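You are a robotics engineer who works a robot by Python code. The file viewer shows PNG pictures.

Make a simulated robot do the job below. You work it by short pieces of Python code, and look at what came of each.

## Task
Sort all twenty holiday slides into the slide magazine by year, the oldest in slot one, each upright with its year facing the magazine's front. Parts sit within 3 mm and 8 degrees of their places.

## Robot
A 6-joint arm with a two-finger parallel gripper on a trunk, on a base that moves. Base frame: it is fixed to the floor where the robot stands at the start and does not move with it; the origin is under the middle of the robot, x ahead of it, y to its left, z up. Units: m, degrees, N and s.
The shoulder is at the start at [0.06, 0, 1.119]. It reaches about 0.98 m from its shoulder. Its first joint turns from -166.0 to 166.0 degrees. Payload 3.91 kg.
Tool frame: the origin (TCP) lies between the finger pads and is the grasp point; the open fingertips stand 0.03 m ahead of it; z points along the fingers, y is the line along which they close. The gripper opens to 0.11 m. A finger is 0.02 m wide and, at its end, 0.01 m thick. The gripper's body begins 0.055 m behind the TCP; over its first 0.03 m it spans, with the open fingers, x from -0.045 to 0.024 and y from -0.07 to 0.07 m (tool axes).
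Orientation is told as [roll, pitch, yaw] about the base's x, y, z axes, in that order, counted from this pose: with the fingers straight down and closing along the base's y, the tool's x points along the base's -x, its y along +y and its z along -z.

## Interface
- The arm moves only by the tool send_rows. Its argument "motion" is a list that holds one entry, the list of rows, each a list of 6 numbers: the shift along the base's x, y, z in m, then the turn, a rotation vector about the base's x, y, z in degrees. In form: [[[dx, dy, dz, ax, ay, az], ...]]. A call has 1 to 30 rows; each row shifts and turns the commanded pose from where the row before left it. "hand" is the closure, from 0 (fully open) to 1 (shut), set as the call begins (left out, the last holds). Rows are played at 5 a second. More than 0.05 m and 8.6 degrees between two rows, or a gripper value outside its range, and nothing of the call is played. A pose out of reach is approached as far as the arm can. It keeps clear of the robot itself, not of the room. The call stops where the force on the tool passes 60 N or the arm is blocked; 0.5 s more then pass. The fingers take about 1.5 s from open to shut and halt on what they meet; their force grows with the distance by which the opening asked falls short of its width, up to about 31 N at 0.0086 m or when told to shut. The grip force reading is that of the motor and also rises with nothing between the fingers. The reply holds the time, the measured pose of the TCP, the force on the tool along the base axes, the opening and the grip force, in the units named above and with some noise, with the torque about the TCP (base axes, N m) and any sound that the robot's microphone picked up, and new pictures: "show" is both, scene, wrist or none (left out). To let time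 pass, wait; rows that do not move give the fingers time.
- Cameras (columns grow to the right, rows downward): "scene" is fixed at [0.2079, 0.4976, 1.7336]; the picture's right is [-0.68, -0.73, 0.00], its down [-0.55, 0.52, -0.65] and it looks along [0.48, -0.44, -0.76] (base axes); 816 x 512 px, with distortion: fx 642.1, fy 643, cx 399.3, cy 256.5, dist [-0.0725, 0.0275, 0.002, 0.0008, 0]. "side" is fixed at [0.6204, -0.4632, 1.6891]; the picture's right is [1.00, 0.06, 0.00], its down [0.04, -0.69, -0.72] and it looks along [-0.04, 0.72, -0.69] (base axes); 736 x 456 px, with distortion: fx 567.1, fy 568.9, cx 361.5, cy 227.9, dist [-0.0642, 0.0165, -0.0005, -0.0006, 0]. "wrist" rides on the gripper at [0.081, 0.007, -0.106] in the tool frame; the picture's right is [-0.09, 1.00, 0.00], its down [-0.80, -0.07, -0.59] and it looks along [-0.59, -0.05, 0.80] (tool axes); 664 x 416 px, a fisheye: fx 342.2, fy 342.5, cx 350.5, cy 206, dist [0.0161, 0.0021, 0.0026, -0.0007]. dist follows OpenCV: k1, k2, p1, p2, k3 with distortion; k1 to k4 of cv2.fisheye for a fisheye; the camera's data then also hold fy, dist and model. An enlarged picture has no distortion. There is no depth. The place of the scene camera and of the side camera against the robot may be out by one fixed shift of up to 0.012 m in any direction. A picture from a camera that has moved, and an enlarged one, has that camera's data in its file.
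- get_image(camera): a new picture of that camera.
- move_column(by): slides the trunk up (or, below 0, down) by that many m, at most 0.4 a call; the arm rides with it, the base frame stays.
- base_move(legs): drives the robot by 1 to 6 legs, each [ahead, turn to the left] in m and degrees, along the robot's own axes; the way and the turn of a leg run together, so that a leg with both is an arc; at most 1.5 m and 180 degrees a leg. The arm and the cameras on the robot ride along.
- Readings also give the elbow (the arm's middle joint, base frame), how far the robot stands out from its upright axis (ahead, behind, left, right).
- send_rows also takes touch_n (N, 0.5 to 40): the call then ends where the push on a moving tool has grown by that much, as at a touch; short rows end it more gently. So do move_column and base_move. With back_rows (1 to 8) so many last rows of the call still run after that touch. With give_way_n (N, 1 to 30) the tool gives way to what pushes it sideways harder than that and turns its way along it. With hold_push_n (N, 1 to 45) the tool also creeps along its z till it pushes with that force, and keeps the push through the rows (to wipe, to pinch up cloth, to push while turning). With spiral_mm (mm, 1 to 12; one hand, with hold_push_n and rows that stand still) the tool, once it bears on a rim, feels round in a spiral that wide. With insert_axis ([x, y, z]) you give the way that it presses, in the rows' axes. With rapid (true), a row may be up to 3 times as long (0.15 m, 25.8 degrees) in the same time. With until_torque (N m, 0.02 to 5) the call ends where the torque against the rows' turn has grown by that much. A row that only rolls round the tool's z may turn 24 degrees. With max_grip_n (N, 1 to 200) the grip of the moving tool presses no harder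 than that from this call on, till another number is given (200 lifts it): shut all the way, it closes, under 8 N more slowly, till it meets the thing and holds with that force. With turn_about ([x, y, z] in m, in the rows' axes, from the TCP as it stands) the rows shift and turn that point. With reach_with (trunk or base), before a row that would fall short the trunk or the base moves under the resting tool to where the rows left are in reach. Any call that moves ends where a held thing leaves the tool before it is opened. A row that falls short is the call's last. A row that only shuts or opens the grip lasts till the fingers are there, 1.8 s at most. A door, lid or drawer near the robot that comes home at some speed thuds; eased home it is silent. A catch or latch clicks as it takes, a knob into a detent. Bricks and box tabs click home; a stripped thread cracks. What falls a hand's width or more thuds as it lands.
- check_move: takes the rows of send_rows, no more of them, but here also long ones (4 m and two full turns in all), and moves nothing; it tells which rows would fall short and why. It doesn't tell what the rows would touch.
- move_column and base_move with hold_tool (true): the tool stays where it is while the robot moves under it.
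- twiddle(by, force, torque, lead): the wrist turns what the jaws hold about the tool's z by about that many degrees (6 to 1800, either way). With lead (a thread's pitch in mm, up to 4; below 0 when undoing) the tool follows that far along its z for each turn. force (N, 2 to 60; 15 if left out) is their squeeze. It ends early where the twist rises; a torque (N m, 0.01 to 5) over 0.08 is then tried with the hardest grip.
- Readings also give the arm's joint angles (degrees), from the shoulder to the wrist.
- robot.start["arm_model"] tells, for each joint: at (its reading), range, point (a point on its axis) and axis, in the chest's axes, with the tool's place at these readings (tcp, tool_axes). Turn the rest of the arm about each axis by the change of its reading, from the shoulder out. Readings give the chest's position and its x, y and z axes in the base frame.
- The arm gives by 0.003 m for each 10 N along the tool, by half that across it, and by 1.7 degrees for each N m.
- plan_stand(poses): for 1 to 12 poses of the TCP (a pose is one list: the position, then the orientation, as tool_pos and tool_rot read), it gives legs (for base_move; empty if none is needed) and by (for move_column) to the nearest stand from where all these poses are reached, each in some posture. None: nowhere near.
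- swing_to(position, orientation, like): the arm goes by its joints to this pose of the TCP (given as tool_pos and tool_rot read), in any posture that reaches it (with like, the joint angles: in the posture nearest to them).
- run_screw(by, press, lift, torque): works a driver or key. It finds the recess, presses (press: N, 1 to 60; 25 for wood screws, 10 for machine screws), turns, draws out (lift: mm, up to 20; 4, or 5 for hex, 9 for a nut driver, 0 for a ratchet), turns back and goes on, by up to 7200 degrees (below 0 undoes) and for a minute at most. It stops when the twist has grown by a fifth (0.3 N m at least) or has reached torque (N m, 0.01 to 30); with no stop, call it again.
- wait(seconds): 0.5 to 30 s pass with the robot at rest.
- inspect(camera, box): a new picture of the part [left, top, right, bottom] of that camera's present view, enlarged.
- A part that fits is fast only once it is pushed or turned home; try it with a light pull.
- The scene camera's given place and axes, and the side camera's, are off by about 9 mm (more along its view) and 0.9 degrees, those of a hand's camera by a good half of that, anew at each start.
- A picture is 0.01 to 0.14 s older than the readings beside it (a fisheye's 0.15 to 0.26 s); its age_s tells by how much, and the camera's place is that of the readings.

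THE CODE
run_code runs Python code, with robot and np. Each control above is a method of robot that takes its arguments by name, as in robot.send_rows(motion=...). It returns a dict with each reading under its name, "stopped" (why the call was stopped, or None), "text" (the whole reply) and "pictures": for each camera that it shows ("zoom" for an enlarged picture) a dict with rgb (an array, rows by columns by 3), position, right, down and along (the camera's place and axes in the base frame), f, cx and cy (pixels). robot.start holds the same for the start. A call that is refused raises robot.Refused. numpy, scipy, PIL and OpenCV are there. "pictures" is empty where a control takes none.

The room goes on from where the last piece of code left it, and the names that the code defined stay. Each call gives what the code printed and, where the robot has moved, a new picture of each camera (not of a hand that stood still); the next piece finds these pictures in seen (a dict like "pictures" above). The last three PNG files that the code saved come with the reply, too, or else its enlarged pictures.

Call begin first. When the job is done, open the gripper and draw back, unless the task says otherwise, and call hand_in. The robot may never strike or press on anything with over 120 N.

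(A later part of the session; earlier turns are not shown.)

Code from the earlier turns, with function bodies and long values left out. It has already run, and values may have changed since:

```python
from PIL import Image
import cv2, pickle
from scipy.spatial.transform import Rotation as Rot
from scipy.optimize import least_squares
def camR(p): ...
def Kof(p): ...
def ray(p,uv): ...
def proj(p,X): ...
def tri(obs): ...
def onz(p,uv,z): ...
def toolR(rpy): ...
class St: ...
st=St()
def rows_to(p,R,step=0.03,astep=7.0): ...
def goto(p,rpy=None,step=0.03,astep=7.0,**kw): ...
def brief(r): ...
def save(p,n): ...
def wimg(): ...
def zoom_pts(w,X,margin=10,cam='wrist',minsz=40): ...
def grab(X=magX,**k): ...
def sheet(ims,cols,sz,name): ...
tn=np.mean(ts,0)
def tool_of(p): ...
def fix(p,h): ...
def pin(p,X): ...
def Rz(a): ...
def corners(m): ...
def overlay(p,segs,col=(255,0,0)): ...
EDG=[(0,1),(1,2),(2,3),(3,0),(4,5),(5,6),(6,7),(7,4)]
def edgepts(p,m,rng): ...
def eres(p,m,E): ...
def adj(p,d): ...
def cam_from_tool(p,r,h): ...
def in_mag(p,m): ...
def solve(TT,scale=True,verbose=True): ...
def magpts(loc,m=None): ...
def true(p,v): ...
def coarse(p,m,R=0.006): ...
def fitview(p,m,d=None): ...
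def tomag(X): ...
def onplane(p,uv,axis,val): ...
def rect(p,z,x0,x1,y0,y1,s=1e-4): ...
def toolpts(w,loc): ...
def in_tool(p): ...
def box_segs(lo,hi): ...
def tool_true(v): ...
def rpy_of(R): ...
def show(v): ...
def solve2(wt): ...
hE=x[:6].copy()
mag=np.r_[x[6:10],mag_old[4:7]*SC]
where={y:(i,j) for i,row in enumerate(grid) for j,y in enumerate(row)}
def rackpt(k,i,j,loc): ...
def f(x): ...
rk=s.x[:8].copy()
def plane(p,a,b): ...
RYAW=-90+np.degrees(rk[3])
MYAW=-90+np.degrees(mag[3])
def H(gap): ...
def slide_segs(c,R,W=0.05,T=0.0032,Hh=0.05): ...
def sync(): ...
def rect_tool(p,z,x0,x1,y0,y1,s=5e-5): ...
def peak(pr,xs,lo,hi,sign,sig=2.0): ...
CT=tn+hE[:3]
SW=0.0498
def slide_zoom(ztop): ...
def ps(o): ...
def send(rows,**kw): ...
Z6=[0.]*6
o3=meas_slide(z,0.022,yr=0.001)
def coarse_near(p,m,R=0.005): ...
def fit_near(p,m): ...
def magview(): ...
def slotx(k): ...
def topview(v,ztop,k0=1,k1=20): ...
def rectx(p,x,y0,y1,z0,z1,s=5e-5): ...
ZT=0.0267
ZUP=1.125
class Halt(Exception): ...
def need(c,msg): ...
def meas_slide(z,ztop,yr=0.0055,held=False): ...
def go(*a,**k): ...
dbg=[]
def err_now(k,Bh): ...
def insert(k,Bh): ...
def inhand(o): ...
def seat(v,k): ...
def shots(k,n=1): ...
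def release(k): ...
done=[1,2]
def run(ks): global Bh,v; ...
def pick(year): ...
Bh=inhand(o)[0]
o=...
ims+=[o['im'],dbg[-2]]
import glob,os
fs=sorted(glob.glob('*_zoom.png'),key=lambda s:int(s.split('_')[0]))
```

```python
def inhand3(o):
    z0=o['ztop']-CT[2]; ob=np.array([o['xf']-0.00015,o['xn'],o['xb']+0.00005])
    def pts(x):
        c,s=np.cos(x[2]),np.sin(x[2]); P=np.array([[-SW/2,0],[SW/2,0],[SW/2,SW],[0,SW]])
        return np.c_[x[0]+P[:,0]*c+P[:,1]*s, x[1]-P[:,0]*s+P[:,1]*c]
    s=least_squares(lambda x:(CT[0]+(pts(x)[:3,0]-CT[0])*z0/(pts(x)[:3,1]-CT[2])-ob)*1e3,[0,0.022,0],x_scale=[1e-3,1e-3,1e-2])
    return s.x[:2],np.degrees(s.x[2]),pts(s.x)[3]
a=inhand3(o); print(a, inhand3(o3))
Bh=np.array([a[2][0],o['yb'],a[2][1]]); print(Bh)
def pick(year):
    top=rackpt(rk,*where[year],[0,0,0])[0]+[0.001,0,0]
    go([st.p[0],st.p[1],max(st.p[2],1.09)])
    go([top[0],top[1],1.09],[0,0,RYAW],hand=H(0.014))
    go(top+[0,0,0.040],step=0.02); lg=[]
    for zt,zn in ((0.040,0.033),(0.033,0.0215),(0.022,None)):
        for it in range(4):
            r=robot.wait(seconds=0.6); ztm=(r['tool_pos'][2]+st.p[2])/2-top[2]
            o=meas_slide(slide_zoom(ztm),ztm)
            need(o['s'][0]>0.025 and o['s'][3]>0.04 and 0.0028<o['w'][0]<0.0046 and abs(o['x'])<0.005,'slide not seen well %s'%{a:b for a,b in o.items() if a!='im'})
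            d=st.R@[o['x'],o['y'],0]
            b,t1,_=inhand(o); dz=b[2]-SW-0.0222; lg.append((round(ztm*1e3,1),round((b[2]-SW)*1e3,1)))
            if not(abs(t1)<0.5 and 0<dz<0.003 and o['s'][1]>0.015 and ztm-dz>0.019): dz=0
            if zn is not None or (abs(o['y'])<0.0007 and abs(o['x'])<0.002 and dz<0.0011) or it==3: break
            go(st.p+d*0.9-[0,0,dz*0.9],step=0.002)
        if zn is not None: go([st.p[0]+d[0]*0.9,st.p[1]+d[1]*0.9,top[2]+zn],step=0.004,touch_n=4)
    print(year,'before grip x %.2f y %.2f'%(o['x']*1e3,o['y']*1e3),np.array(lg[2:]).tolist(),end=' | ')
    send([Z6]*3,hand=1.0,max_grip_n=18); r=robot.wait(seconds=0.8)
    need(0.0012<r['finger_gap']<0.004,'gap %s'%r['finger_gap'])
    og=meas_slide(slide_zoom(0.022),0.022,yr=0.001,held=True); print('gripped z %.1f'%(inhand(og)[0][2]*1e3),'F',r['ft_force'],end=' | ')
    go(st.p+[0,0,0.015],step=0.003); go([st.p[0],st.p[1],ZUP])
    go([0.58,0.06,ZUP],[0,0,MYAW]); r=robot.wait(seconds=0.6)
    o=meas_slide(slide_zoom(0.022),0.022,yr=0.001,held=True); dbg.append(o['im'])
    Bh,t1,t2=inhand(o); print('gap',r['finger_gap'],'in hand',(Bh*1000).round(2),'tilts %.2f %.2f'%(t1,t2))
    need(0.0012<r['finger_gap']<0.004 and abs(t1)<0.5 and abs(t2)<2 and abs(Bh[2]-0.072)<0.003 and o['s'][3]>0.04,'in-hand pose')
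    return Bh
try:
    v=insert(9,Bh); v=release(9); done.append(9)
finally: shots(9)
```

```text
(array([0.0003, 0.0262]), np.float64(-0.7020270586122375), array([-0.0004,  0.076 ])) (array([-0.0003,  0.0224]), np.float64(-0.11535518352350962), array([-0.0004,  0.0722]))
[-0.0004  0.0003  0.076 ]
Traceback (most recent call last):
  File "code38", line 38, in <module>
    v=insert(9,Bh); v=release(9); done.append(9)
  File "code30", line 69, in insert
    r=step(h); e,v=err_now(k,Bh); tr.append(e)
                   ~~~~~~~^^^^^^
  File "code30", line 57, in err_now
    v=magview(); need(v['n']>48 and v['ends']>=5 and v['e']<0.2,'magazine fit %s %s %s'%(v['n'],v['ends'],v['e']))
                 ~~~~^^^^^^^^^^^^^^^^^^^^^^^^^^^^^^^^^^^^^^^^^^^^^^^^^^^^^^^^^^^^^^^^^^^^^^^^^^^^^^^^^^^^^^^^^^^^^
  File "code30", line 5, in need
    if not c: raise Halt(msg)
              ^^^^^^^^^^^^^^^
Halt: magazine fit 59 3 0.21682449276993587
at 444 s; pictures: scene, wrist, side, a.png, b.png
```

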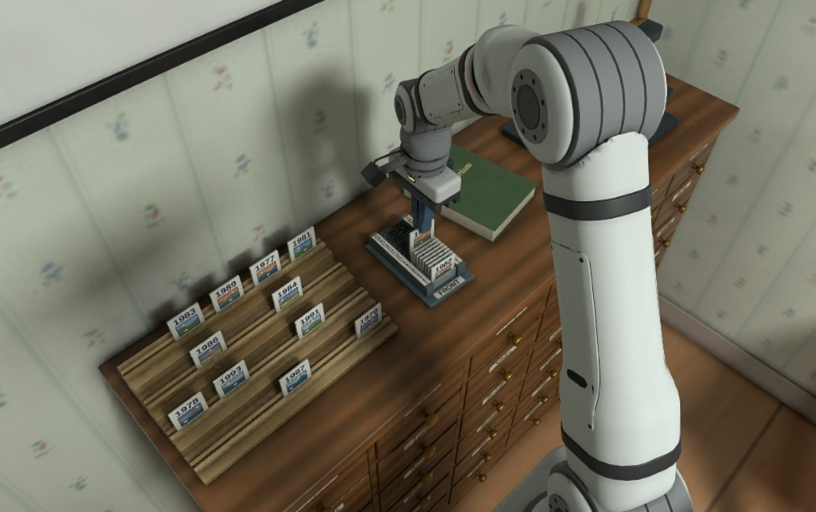

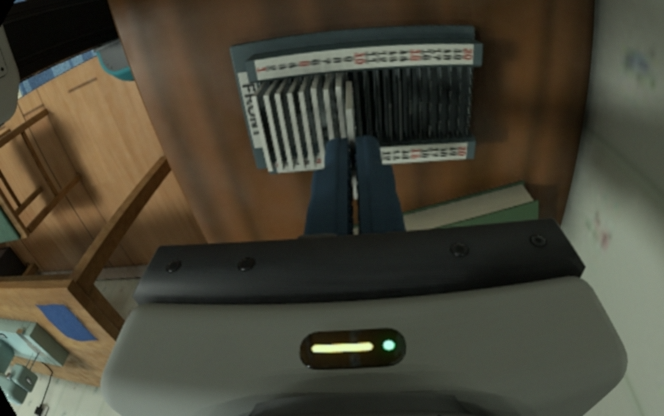

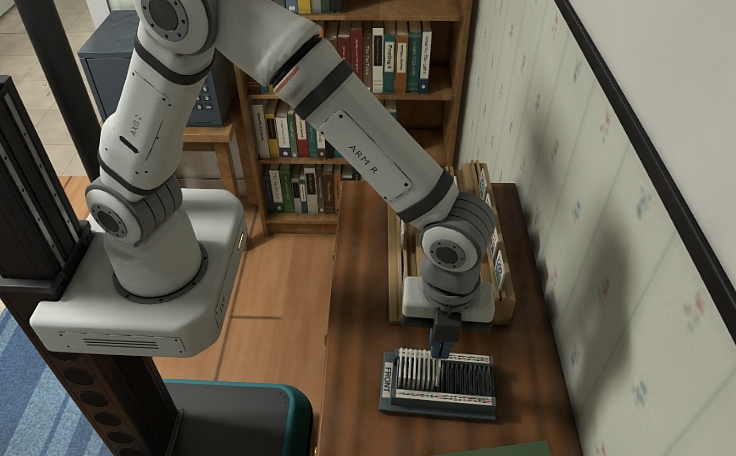

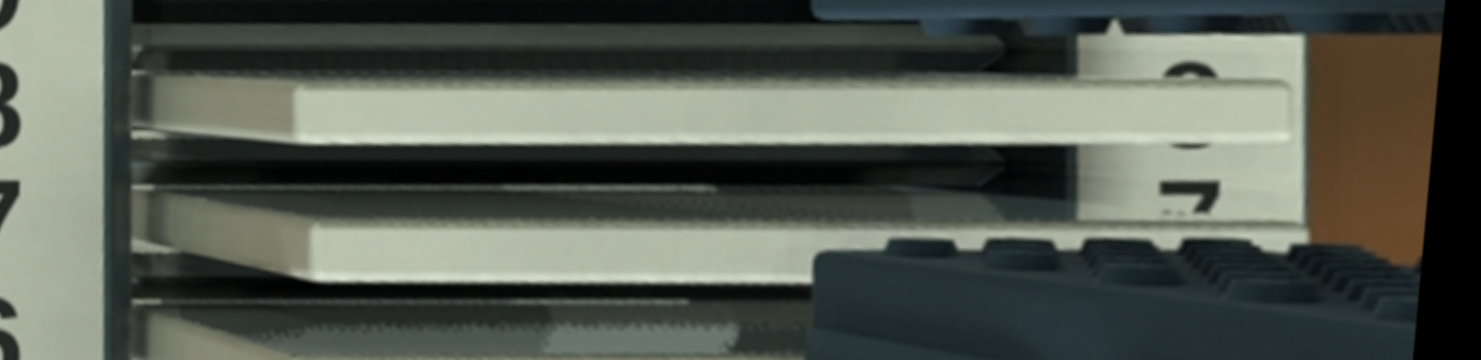

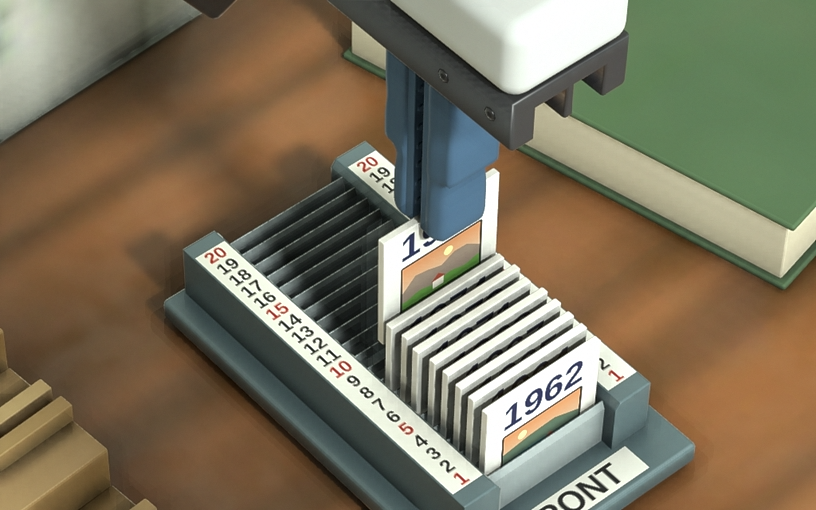

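```python
for i in range(2):
    v=magview(); t,Rt=tool_true(v); print(v['n'],v['ends'],v['e'],v['d'],(tomag(t+Rt@Bh)-[slotx(9),0,0])*1000)
zf=true(v['z'],v); E=edgepts(zf,mag,3); E=E[E[:,0]<4]; e=eres(zf,mag,E)
for q in range(4): print(q,e[E[:,0]==q].round(2))
im=overlay(zf,[(corners(mag)[i],corners(mag)[j]) for i,j in EDG])
Image.fromarray(cv2.resize(im,None,fx=2,fy=2,interpolation=cv2.INTER_CUBIC)).save('a.png')
```

```text
64 8 0.06266013331726494 [-0.0002  0.0001  0.0002 -0.     -0.      0.0006] [-0.4776 -0.6638 14.154 ]
64 8 0.057470752027708016 [-0.0002  0.0001  0.0002 -0.     -0.      0.0006] [-0.4929 -0.678  14.1319]
0 [-0.08  0.11  0.08  0.06 -0.04  0.12 -0.09 -0.11  0.04 -0.11  0.06  0.04 -0.05  0.    0.05 -0.04  0.09  0.05  0.09  0.12  0.04  0.15  0.09  0.1 ]
1 [ 0.03  0.02  0.08 -0.01 -0.02 -0.09 -0.07  0.01]
2 [ 0.2  -0.02  0.12  0.08 -0.06  0.13  0.04  0.01  0.11  0.03  0.11  0.09 -0.   -0.06  0.09 -0.05  0.01  0.08  0.05  0.   -0.08  0.06  0.06 -0.19]
3 [-0.04 -0.06 -0.05  0.05  0.07  0.01  0.05 -0.12]
at 445 s; pictures: scene, wrist, side, a.png
```

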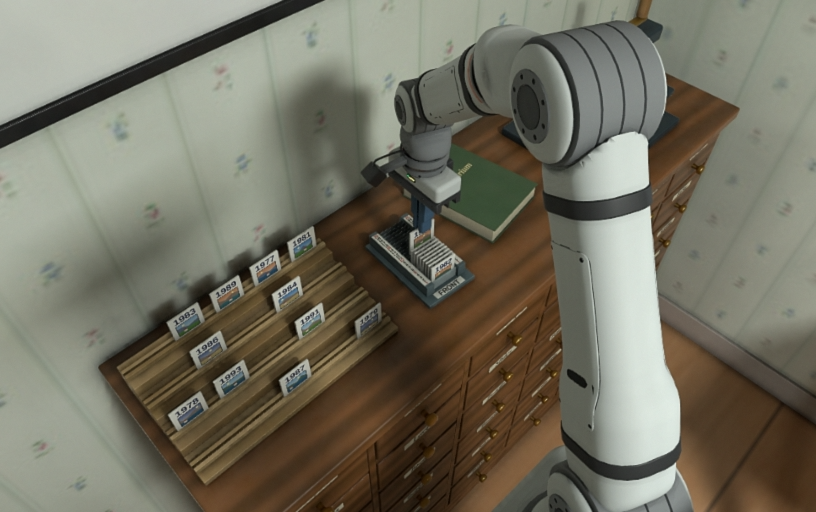

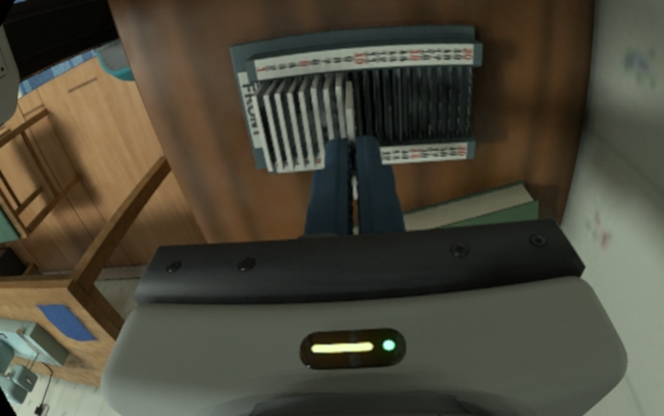

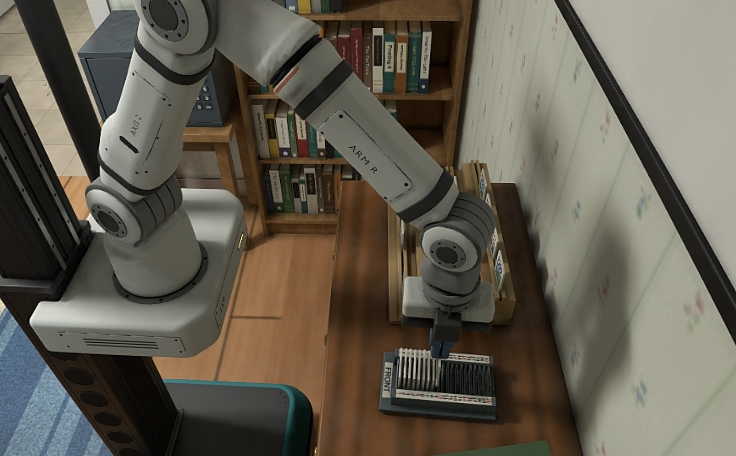

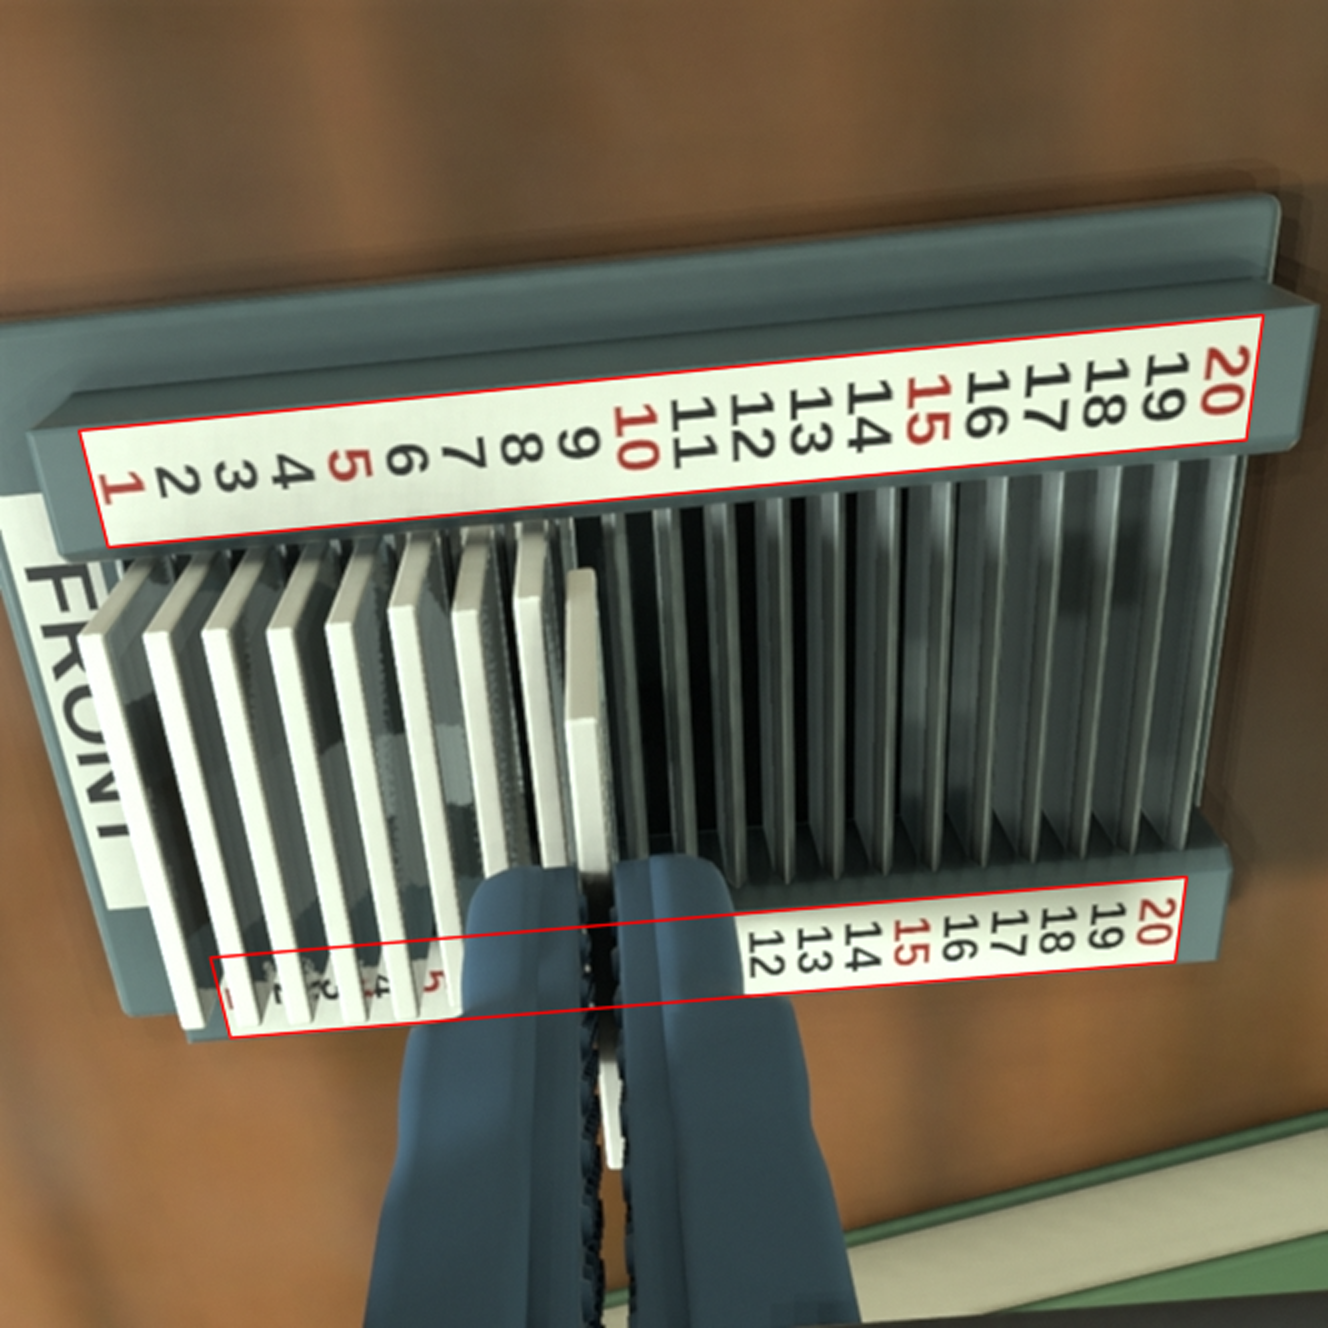

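```python
def tool_true(v):
    t,Rt=tool_of(v['z']); d=v['d']; cp=t+Rt@(tn+hE[:3])
    Rt2=Rot.from_rotvec(d[3:]).as_matrix()@Rt
    return cp+d[:3]-Rt2@(tn+hE[:3]),Rt2
def true(p,v):
    q=dict(p)
    for a in ('position','right','down','along'): q[a]=v['z'][a]
    return adj(fix(q,hE),v['d'])
def err_now(k,Bh):
    for i in range(3):
        v=magview()
        if v['n']>48 and v['ends']>=5 and v['e']<0.15: break
        print('(retake)',end='')
    else: raise Halt('magazine fit %s %s %s'%(v['n'],v['ends'],v['e']))
    t,Rt=tool_true(v); Bw=t+Rt@Bh
    return tomag(Bw)-[slotx(k),0,0],v
def insert(k,Bh,resume=False):
    S=magpts([slotx(k),0,0])[0]; off=st.R@Bh
    if not resume:
        go([S[0]-off[0],S[1]-off[1],ZUP]); go(S+[0,0,0.036]-off,step=0.02)
    e,v=err_now(k,Bh); tr=[e]
    hf=ZT+0.002-(Bh[2]-0.030)
    def step(h,g=0.8):
        d=Rz(mag[3])@np.array([-e[0]*g,-e[1]*g,h-e[2]])
        return goto(st.p+d,step=0.004 if h>0.003 else 0.0012,touch_n=3)
    for h in [q for q in (0.030,0.015,0.005,0.001,-0.002,-0.005,-0.009) if q<e[2]]+[hf]:
        r=step(h); e,v=err_now(k,Bh); tr.append(e)
        if r['stopped']: print(np.array(tr).T*1000); raise Halt('touch at %s F %s'%(e*1000,v['r']['ft_force']))
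        n=0
        while h>-0.003 and (abs(e[0])>0.0009 or abs(e[1])>0.0012) and n<4:
            r=step(h); e,v=err_now(k,Bh); tr.append(e); n+=1; need(not r['stopped'],'touch while aligning')
    print(' slot',k,'ex',(np.array(tr)[:,0]*1000).round(1),'ey',(np.array(tr)[:,1]*1000).round(1),'z %.1f'%(e[2]*1000),'F',v['r']['ft_force'],'d',(v['d'][:3]*1000).round(1),'%.2f'%np.degrees(v['d'][5]))
    need(abs(e[0])<0.0015 and e[2]<-0.010,'not in the slot')
    return v
v=insert(9,Bh,resume=True); v=release(9); done.append(9)
run([10,11,12])
```

```text
slot 9 ex [-0.5 -1.4 -0.6  0.5 -0.3 -0.1 -0.7  0.6] ey [-0.7 -0.8 -0.   0.7 -0.9  0.5 -0.1  0.6] z -17.5 F [0.6, 0.0, -0.5] d [ 0.3  0.8 -0.3] 0.03
 seated dx 0.36 dy 0.73 s 0.043
1977 before grip x -0.92 y -0.35 [[21.9, 21.0]] | gripped z 71.1 F [-0.2, -0.1, 1.3] | gap 0.0023 in hand [-0.84 -0.06 71.01] tilts -0.24 -0.06
 slot 10 ex [ 2.7 -0.4 -0.2  0.5  0.  -1.2  0.2  0.3  0.1 -0.2 -0.2] ey [ 0.3 -0.4 -1.3  0.1  0.9  0.8 -0.1 -0.  -0.2 -0.2 -0.2] z -11.9 F [1.0, 2.6, 0.2] d [ 0.1  0.2 -1.2] 0.02
 seated dx 0.22 dy -0.45 s 0.044
1978 before grip x 0.32 y -0.52 [[21.1, 19.6]] | gripped z 68.9 F [-0.6, -0.6, 0.7] | gap 0.0023 in hand [ 0.56 -0.07 68.78] tilts 0.06 0.02
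HALT at 11 in-hand pose
done [1, 2, 3, 4, 5, 6, 7, 8, 9, 10] secs 130
at 516 s; pictures: scene, wrist, side, a.png, b.png
```

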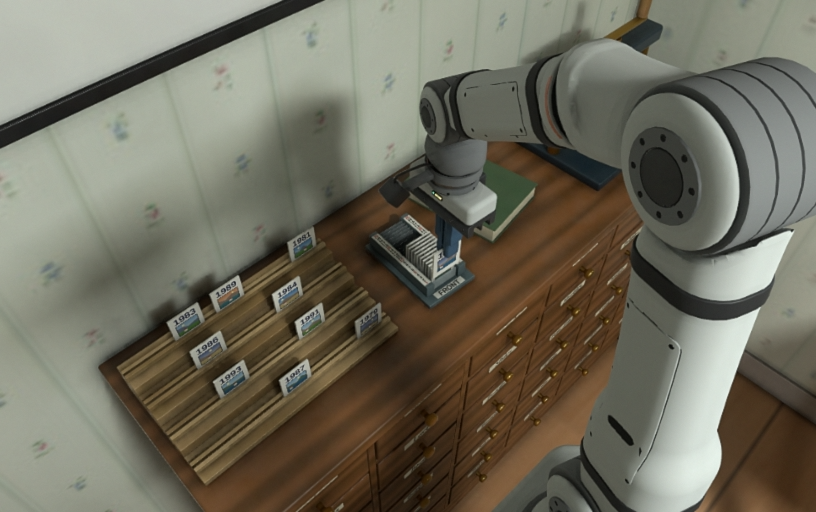

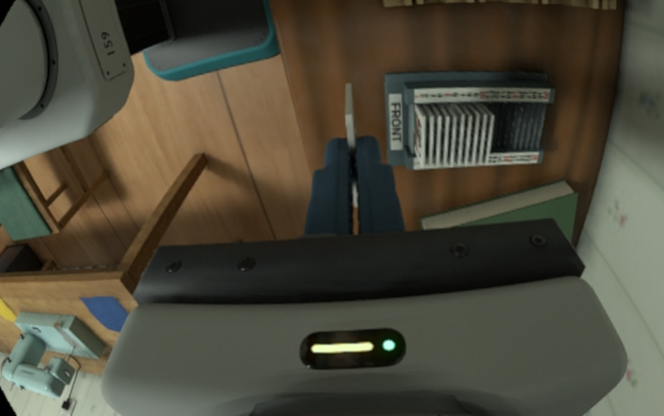

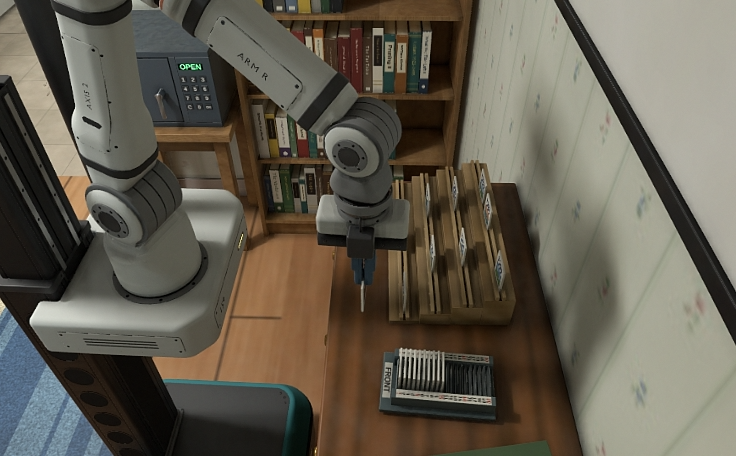

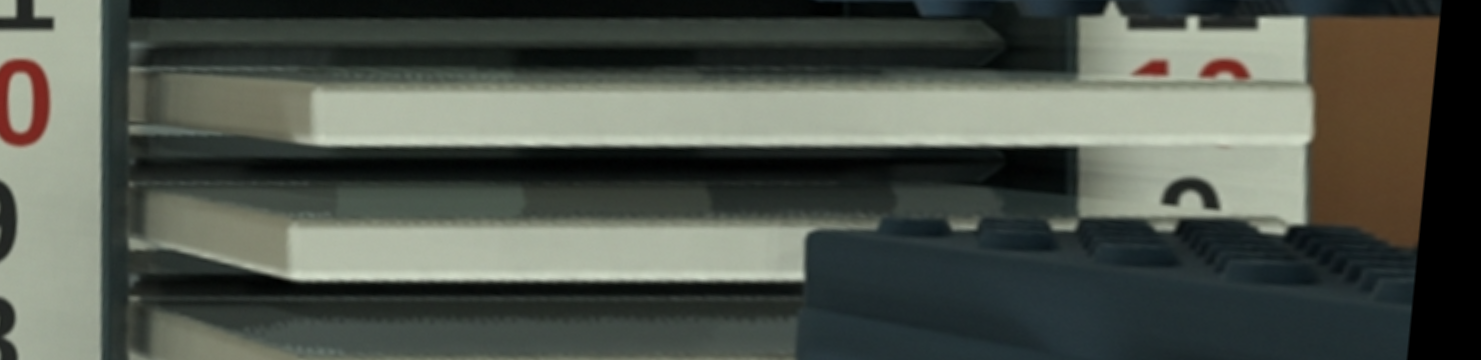

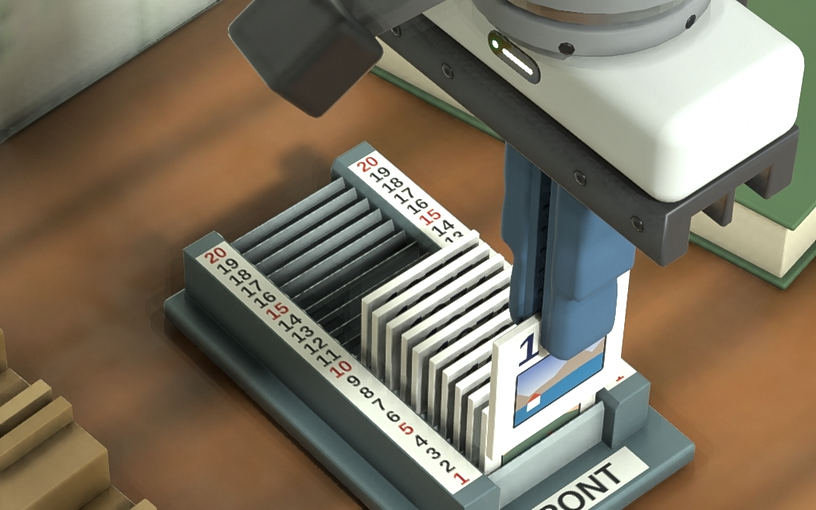

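```python
def err_now(k,Bh):
    for i in range(3):
        v=magview()
        if v['n']>48 and v['ends']>=5 and v['e']<0.15: break
        print('(retake)',end='')
    else: raise Halt('magazine fit %s %s %s'%(v['n'],v['ends'],v['e']))
    t,Rt=tool_true(v); Bw=t+Rt@Bh
    return tomag(Bw)-[slotx(k),0.00035,0],v
def insert(k,Bh,resume=False):
    S=magpts([slotx(k),0,0])[0]; off=st.R@Bh
    if not resume:
        S=S-[0.0015,0,0]
        go([S[0]-off[0],S[1]-off[1],ZUP]); go(S+[0,0,0.036]-off,step=0.02)
    e,v=err_now(k,Bh); tr=[e]
    hf=ZT+0.0017-(Bh[2]-0.030)
    def step(h,g=0.7):
        d=Rz(mag[3])@np.array([-e[0]*g,-e[1]*g,h-e[2]])
        return goto(st.p+d,step=0.004 if h>0.003 else 0.0012,touch_n=3)
    for h in [q for q in (0.030,0.015,0.005,0.001,-0.002,-0.005,-0.0085) if q<e[2]]+[hf]:
        r=step(h); e,v=err_now(k,Bh); tr.append(e)
        if r['stopped']: print(np.array(tr).T*1000); raise Halt('touch at %s F %s'%(e*1000,v['r']['ft_force']))
        n=0
        while h>-0.003 and (abs(e[0])>0.0009 or abs(e[1])>0.0012) and n<4:
            r=step(h); e,v=err_now(k,Bh); tr.append(e); n+=1; need(not r['stopped'],'touch while aligning')
    print(' slot',k,'ex',(np.array(tr)[:,0]*1000).round(1),'ey',(np.array(tr)[:,1]*1000).round(1),'z %.1f'%(e[2]*1000),'F',v['r']['ft_force'],'d',(v['d'][:3]*1000).round(1),'%.2f'%np.degrees(v['d'][5]))
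    need(abs(e[0])<0.0015 and e[2]<-0.009,'not in the slot')
    return v
rk[2]+=0.0005
o=meas_slide(slide_zoom(0.022),0.022,yr=0.001,held=True); Bh=inhand(o)[0]; print(Bh)
v=insert(11,Bh); v=release(11); done.append(11)
run([12,13,14])
```

```text
[ 0.0006 -0.0001  0.0688]
 slot 11 ex [-0.8 -0.5  2.2  0.2 -1.  -0.4  0.1 -0.   0.3  0.3  0.4  0.4] ey [-0.5 -0.5 -0.4  0.1 -0.2  0.1  1.4  0.2  0.2 -0.5 -0.5 -0.5] z -9.0 F [-0.6, 0.3, -0.7] d [ 0.3  0.2 -0.2] -0.02
 seated dx 0.17 dy 0.53 s 0.044
1979 before grip x 0.22 y 0.59 [[21.8, 22.3], [21.5, 22.0], [21.4, 21.8]] | gripped z 71.6 F [0.3, -0.3, 0.8] | gap 0.0023 in hand [-0.05  0.15 71.49] tilts -0.01 0.16
 slot 12 ex [ 0.  -0.3 -0.3  0.1  0.6 -0.1  0.4  0.4 -0.3] ey [ 1.8 -0.6 -1.2  0.5  0.4  0.2  0.2 -0.3 -0.4] z -12.2 F [0.4, -0.9, -0.1] d [ 0.9  1.7 -0.8] 0.01
 seated dx -0.35 dy 0.64 s 0.045
1981 before grip x 0.21 y 0.20 [[21.7, 22.5]] | gripped z 72.8 F [0.5, -0.3, 0.7] | gap 0.0023 in hand [ 0.53  0.2  72.72] tilts -0.01 0.16
 slot 13 ex [-0.5  0.3  0.8  0.1  0.3  0.5 -0.2  0.3 -0.4] ey [ 0.5  0.5  0.3 -0.2  0.2  0.  -0.1 -0.1 -0.2] z -14.3 F [-0.6, 0.0, -0.5] d [ 0.2 -0.5 -0.9] -0.08
 seated dx -0.22 dy -0.14 s 0.043
1983 before grip x -0.66 y -0.35 [[22.0, 22.6], [21.6, 22.6], [20.7, 21.1]] | gripped z 70.8 F [-1.0, 1.0, 0.5] | gap 0.0022 in hand [-1.02 -0.02 70.76] tilts -0.07 -0.01
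(retake)(retake)(retake)HALT at 14 magazine fit 48 0 0.1680698017024005
done [1, 2, 3, 4, 5, 6, 7, 8, 9, 10, 11, 12, 13] secs 252
at 647 s; pictures: scene, wrist, side, a.png, b.png
```

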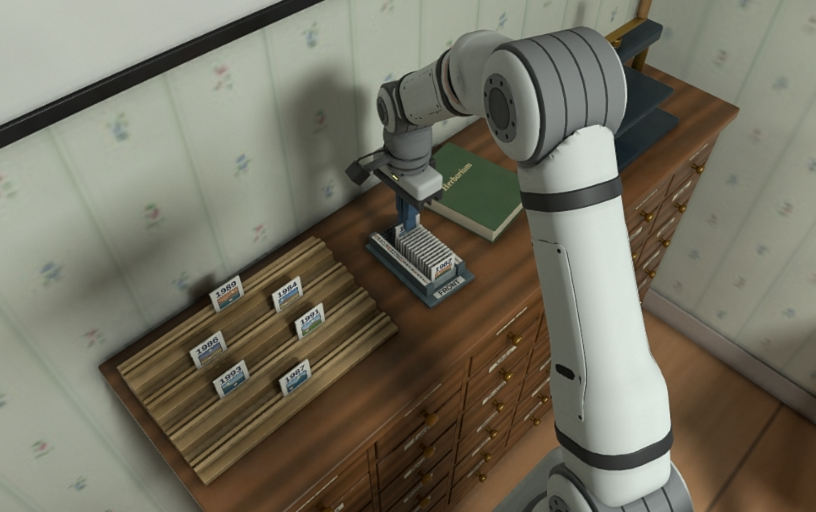

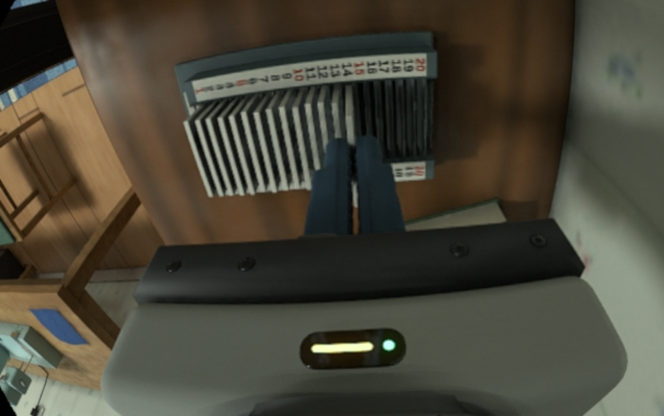

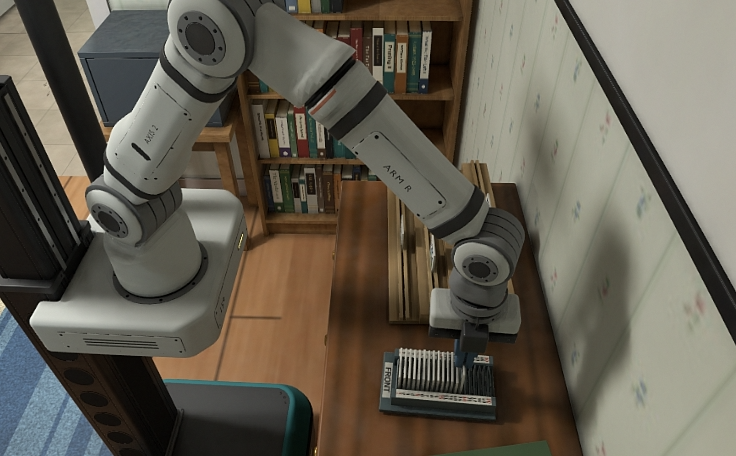

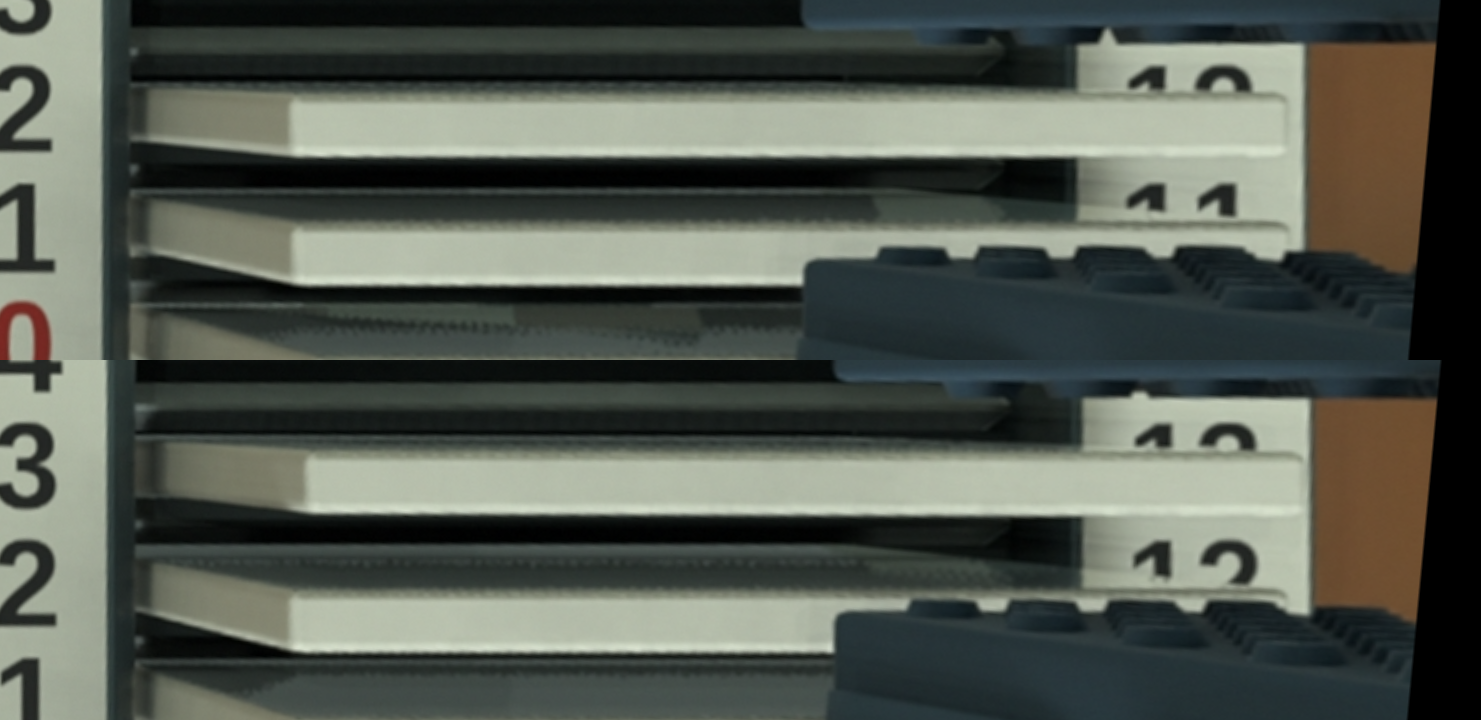

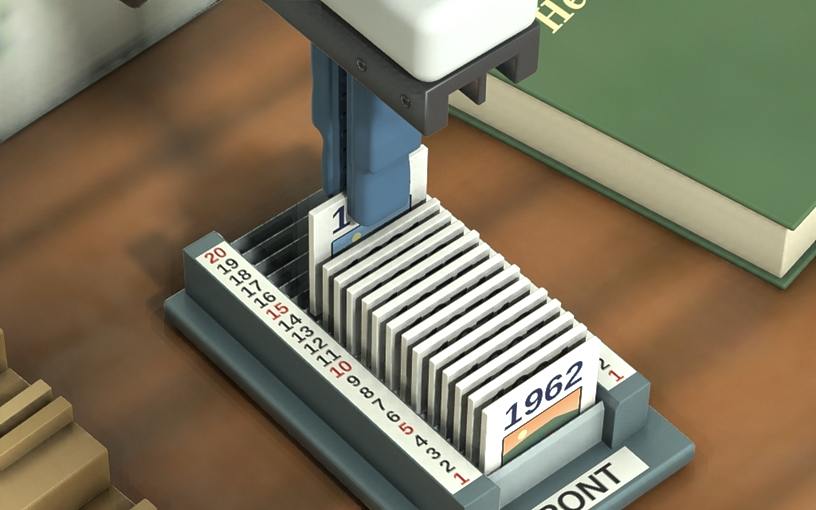

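```python
v=magview(); t,Rt=tool_true(v); print(v['n'],v['ends'],v['e'],v['d'],(tomag(t+Rt@Bh)-[slotx(14),0,0])*1000, v['r']['ft_force'])
print(coarse_near(fix(v['z'],hE),mag))
zf=true(v['z'],v); E=edgepts(zf,mag,3); E=E[E[:,0]<4]; e=eres(zf,mag,E)
for q in range(4): print(q,e[E[:,0]==q].round(2))
im=overlay(zf,[(corners(mag)[i],corners(mag)[j]) for i,j in EDG])
Image.fromarray(cv2.resize(im,None,fx=2,fy=2,interpolation=cv2.INTER_CUBIC)).save('a.png')
```

```text
48 0 0.15975997914110707 [-0. -0. -0.  0. -0. -0.] [ 0.1013  0.4238 -0.7899] [0.9, -0.5, 0.1]
[-0. -0.  0.  0.  0.  0.]
0 [-0.25 -0.2  -0.07 -0.32 -0.15 -0.25 -0.18 -0.2  -0.16 -0.16 -0.22 -0.01  0.12 -0.03 -0.02 -0.09 -0.16 -0.1  -0.09  0.07  0.09  0.13  0.07  0.12]
1 [-1.   -1.02 -1.11 -1.17 -1.15 -1.2  -1.11 -1.13]
2 [-0.21 -0.32 -0.3  -0.2  -0.26 -0.29 -0.13 -0.08 -0.14 -0.14 -0.18 -0.12 -0.01 -0.05  0.03 -0.09  0.09 -0.    0.07 -0.05  0.12  0.04  0.08  0.09]
3 [-1.29 -1.25 -1.2  -1.18 -1.21 -1.16 -1.16 -1.2 ]
at 647 s; pictures: scene, wrist, side, a.png
```

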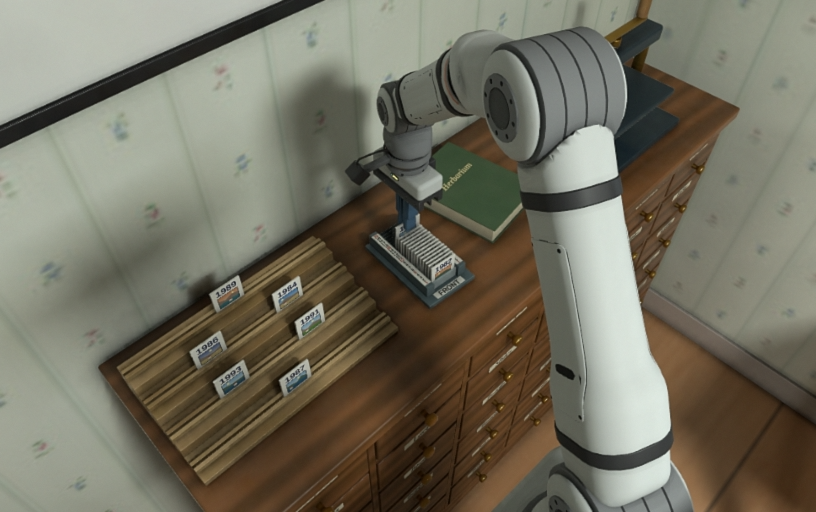

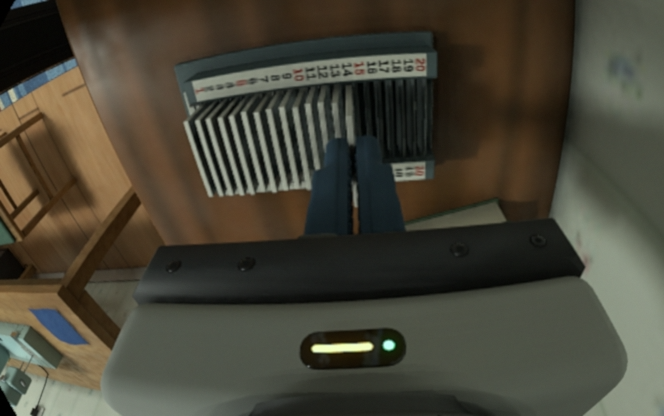

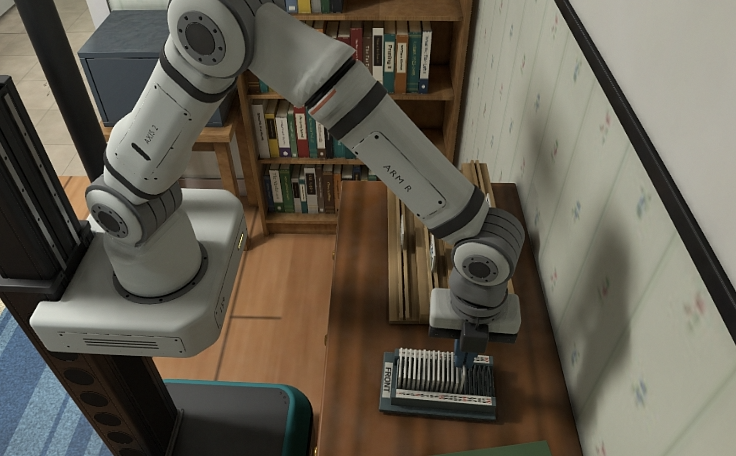

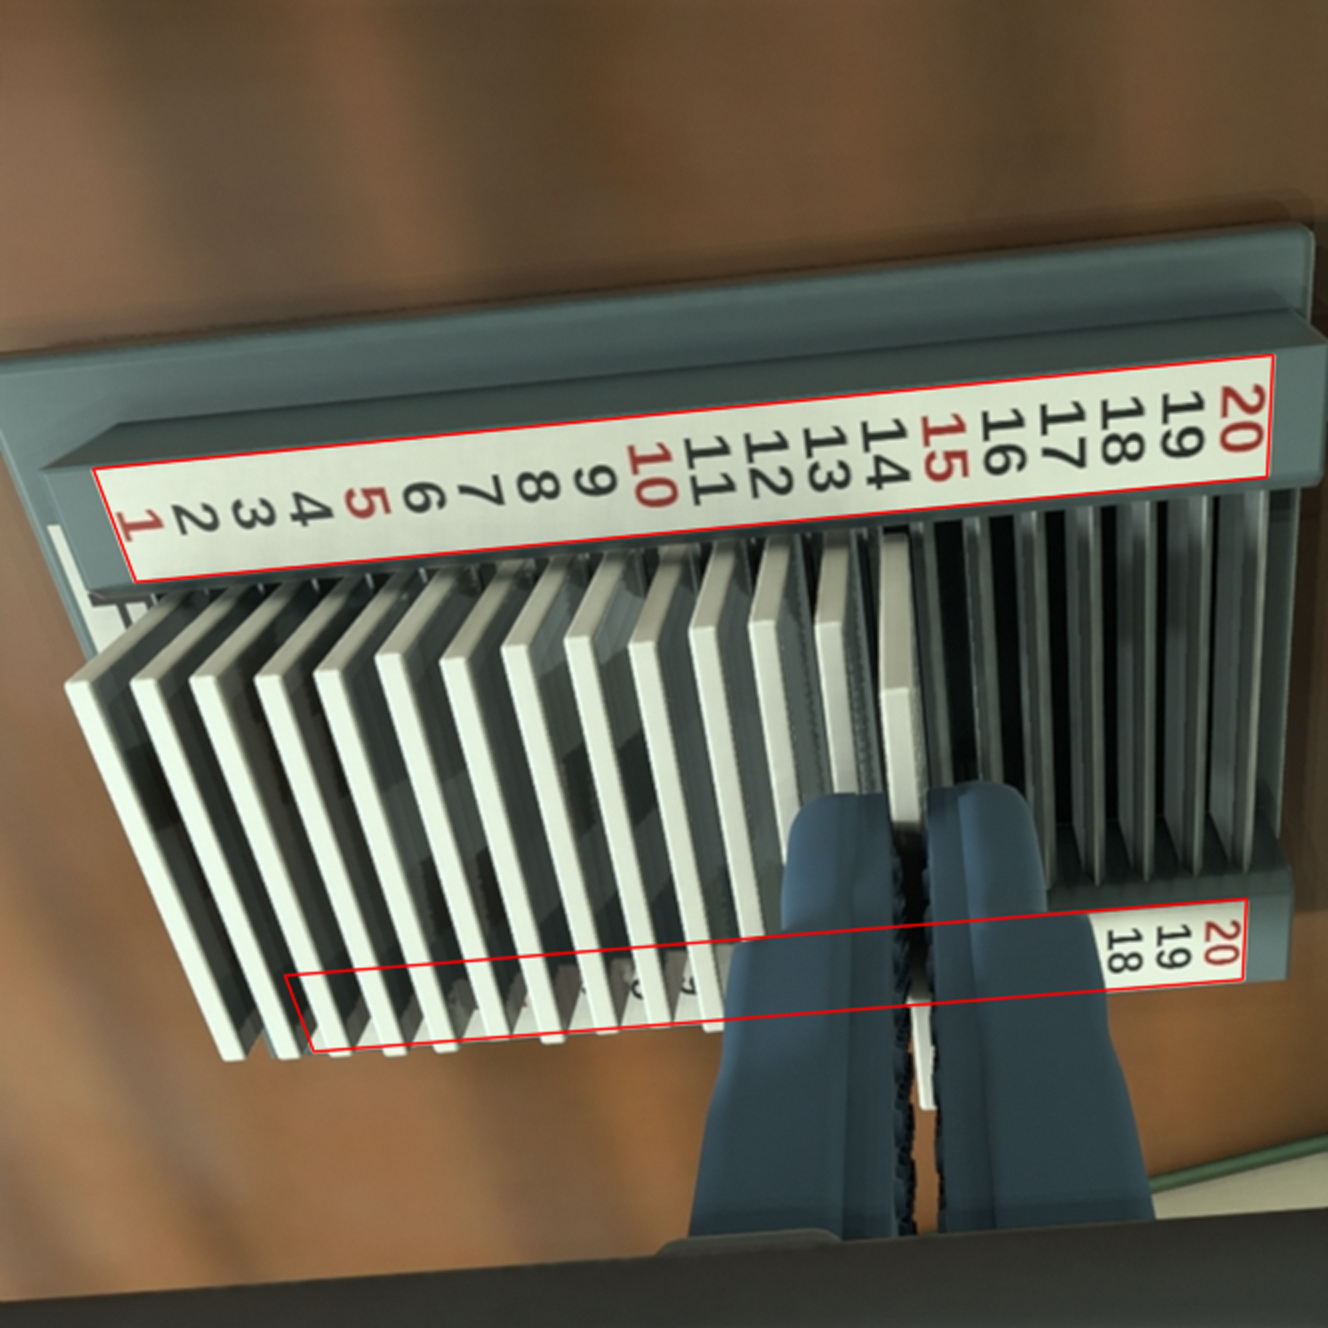

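```python
def fit_near(p,m):
    d=coarse_near(p,m)
    for rng in (7,4,3):
        E=edgepts(adj(p,d),m,rng); E=E[E[:,0]<4]; d0=d.copy()
        d=d0+least_squares(lambda q:np.r_[eres(adj(p,d0+q),m,E),(d0+q)[3:]*[1000,400,100]],np.zeros(6),loss='soft_l1',f_scale=0.2,x_scale=1e-3).x
    e=eres(adj(p,d),m,E); ok=np.abs(e)<0.6
    return d,E[ok],e
v=insert(14,Bh,resume=True); v=release(14); done.append(14)
run([15,16,17])
```

```text
slot 14 ex [-0.   0.2  0.6 -0.1 -0.3] ey [-0.1 -0.1 -0.1 -0.2  0.5] z -12.6 F [-1.0, 0.3, -0.8] d [-0.1  0.3 -0.8] -0.00
 seated dx 0.01 dy 0.72 s 0.042
1984 before grip x 0.84 y 0.09 [[21.9, 22.7]] | gripped z 72.9 F [-0.5, 0.9, 0.2] | gap 0.0021 in hand [ 0.49  0.23 72.87] tilts -0.24 0.20
 slot 15 ex [ 1.4  0.2  0.2  0.2 -0.5  0.4  0.4  0.2 -0.  -0.3] ey [ 0.4  0.2  0.9  0.2 -1.3 -0.5  0.9  0.2  0.7 -0.5] z -13.8 F [0.3, 0.9, 0.3] d [ 1.  -0.2 -0.6] -0.01
 seated dx -0.13 dy -0.42 s 0.043
1986 before grip x -0.28 y 0.37 [[21.5, 21.6]] | gripped z 70.7 F [0.5, -0.6, 0.2] | gap 0.0024 in hand [ 0.19  0.04 70.67] tilts -0.03 0.07
 slot 16 ex [ 3.1 -0.5 -0.9 -0.1  0.1 -1.   0.8  0.6 -0.6  0.2  0.5] ey [ 0.5  0.9 -0.8  0.   0.1 -1.   0.8 -0.3  0.2  0.2  0.2] z -12.2 F [-0.7, -0.3, -0.5] d [ 0.4  1.  -0.5] -0.05
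 seated dx 0.12 dy 0.07 s 0.039
HALT at 17 slide not seen well {'y': -0.0028998949957276393, 'x': np.float64(0.00282366189755566), 'yaw': 0, 'w': [0.004158170287431349], 'xf': -0.02069464583000862, 'xn': 0.027776806477091256, 'xb': 0.040707799459989084, 'xbe': np.float64(0.0409694702546087), 's': (0.07564100269328143, 0.0012221760752706954, 0.001381914470642706, 0.0005207178909444548), 'yb': np.float64(-0.00127003563554028), 'tb': np.float64(0.0019163124889136423), 'ztop': np.float64(0.022072532210327234)}
done [1, 2, 3, 4, 5, 6, 7, 8, 9, 10, 11, 12, 13, 14, 15, 16] secs 181
at 742 s; pictures: scene, wrist, side, a.png, b.png
```

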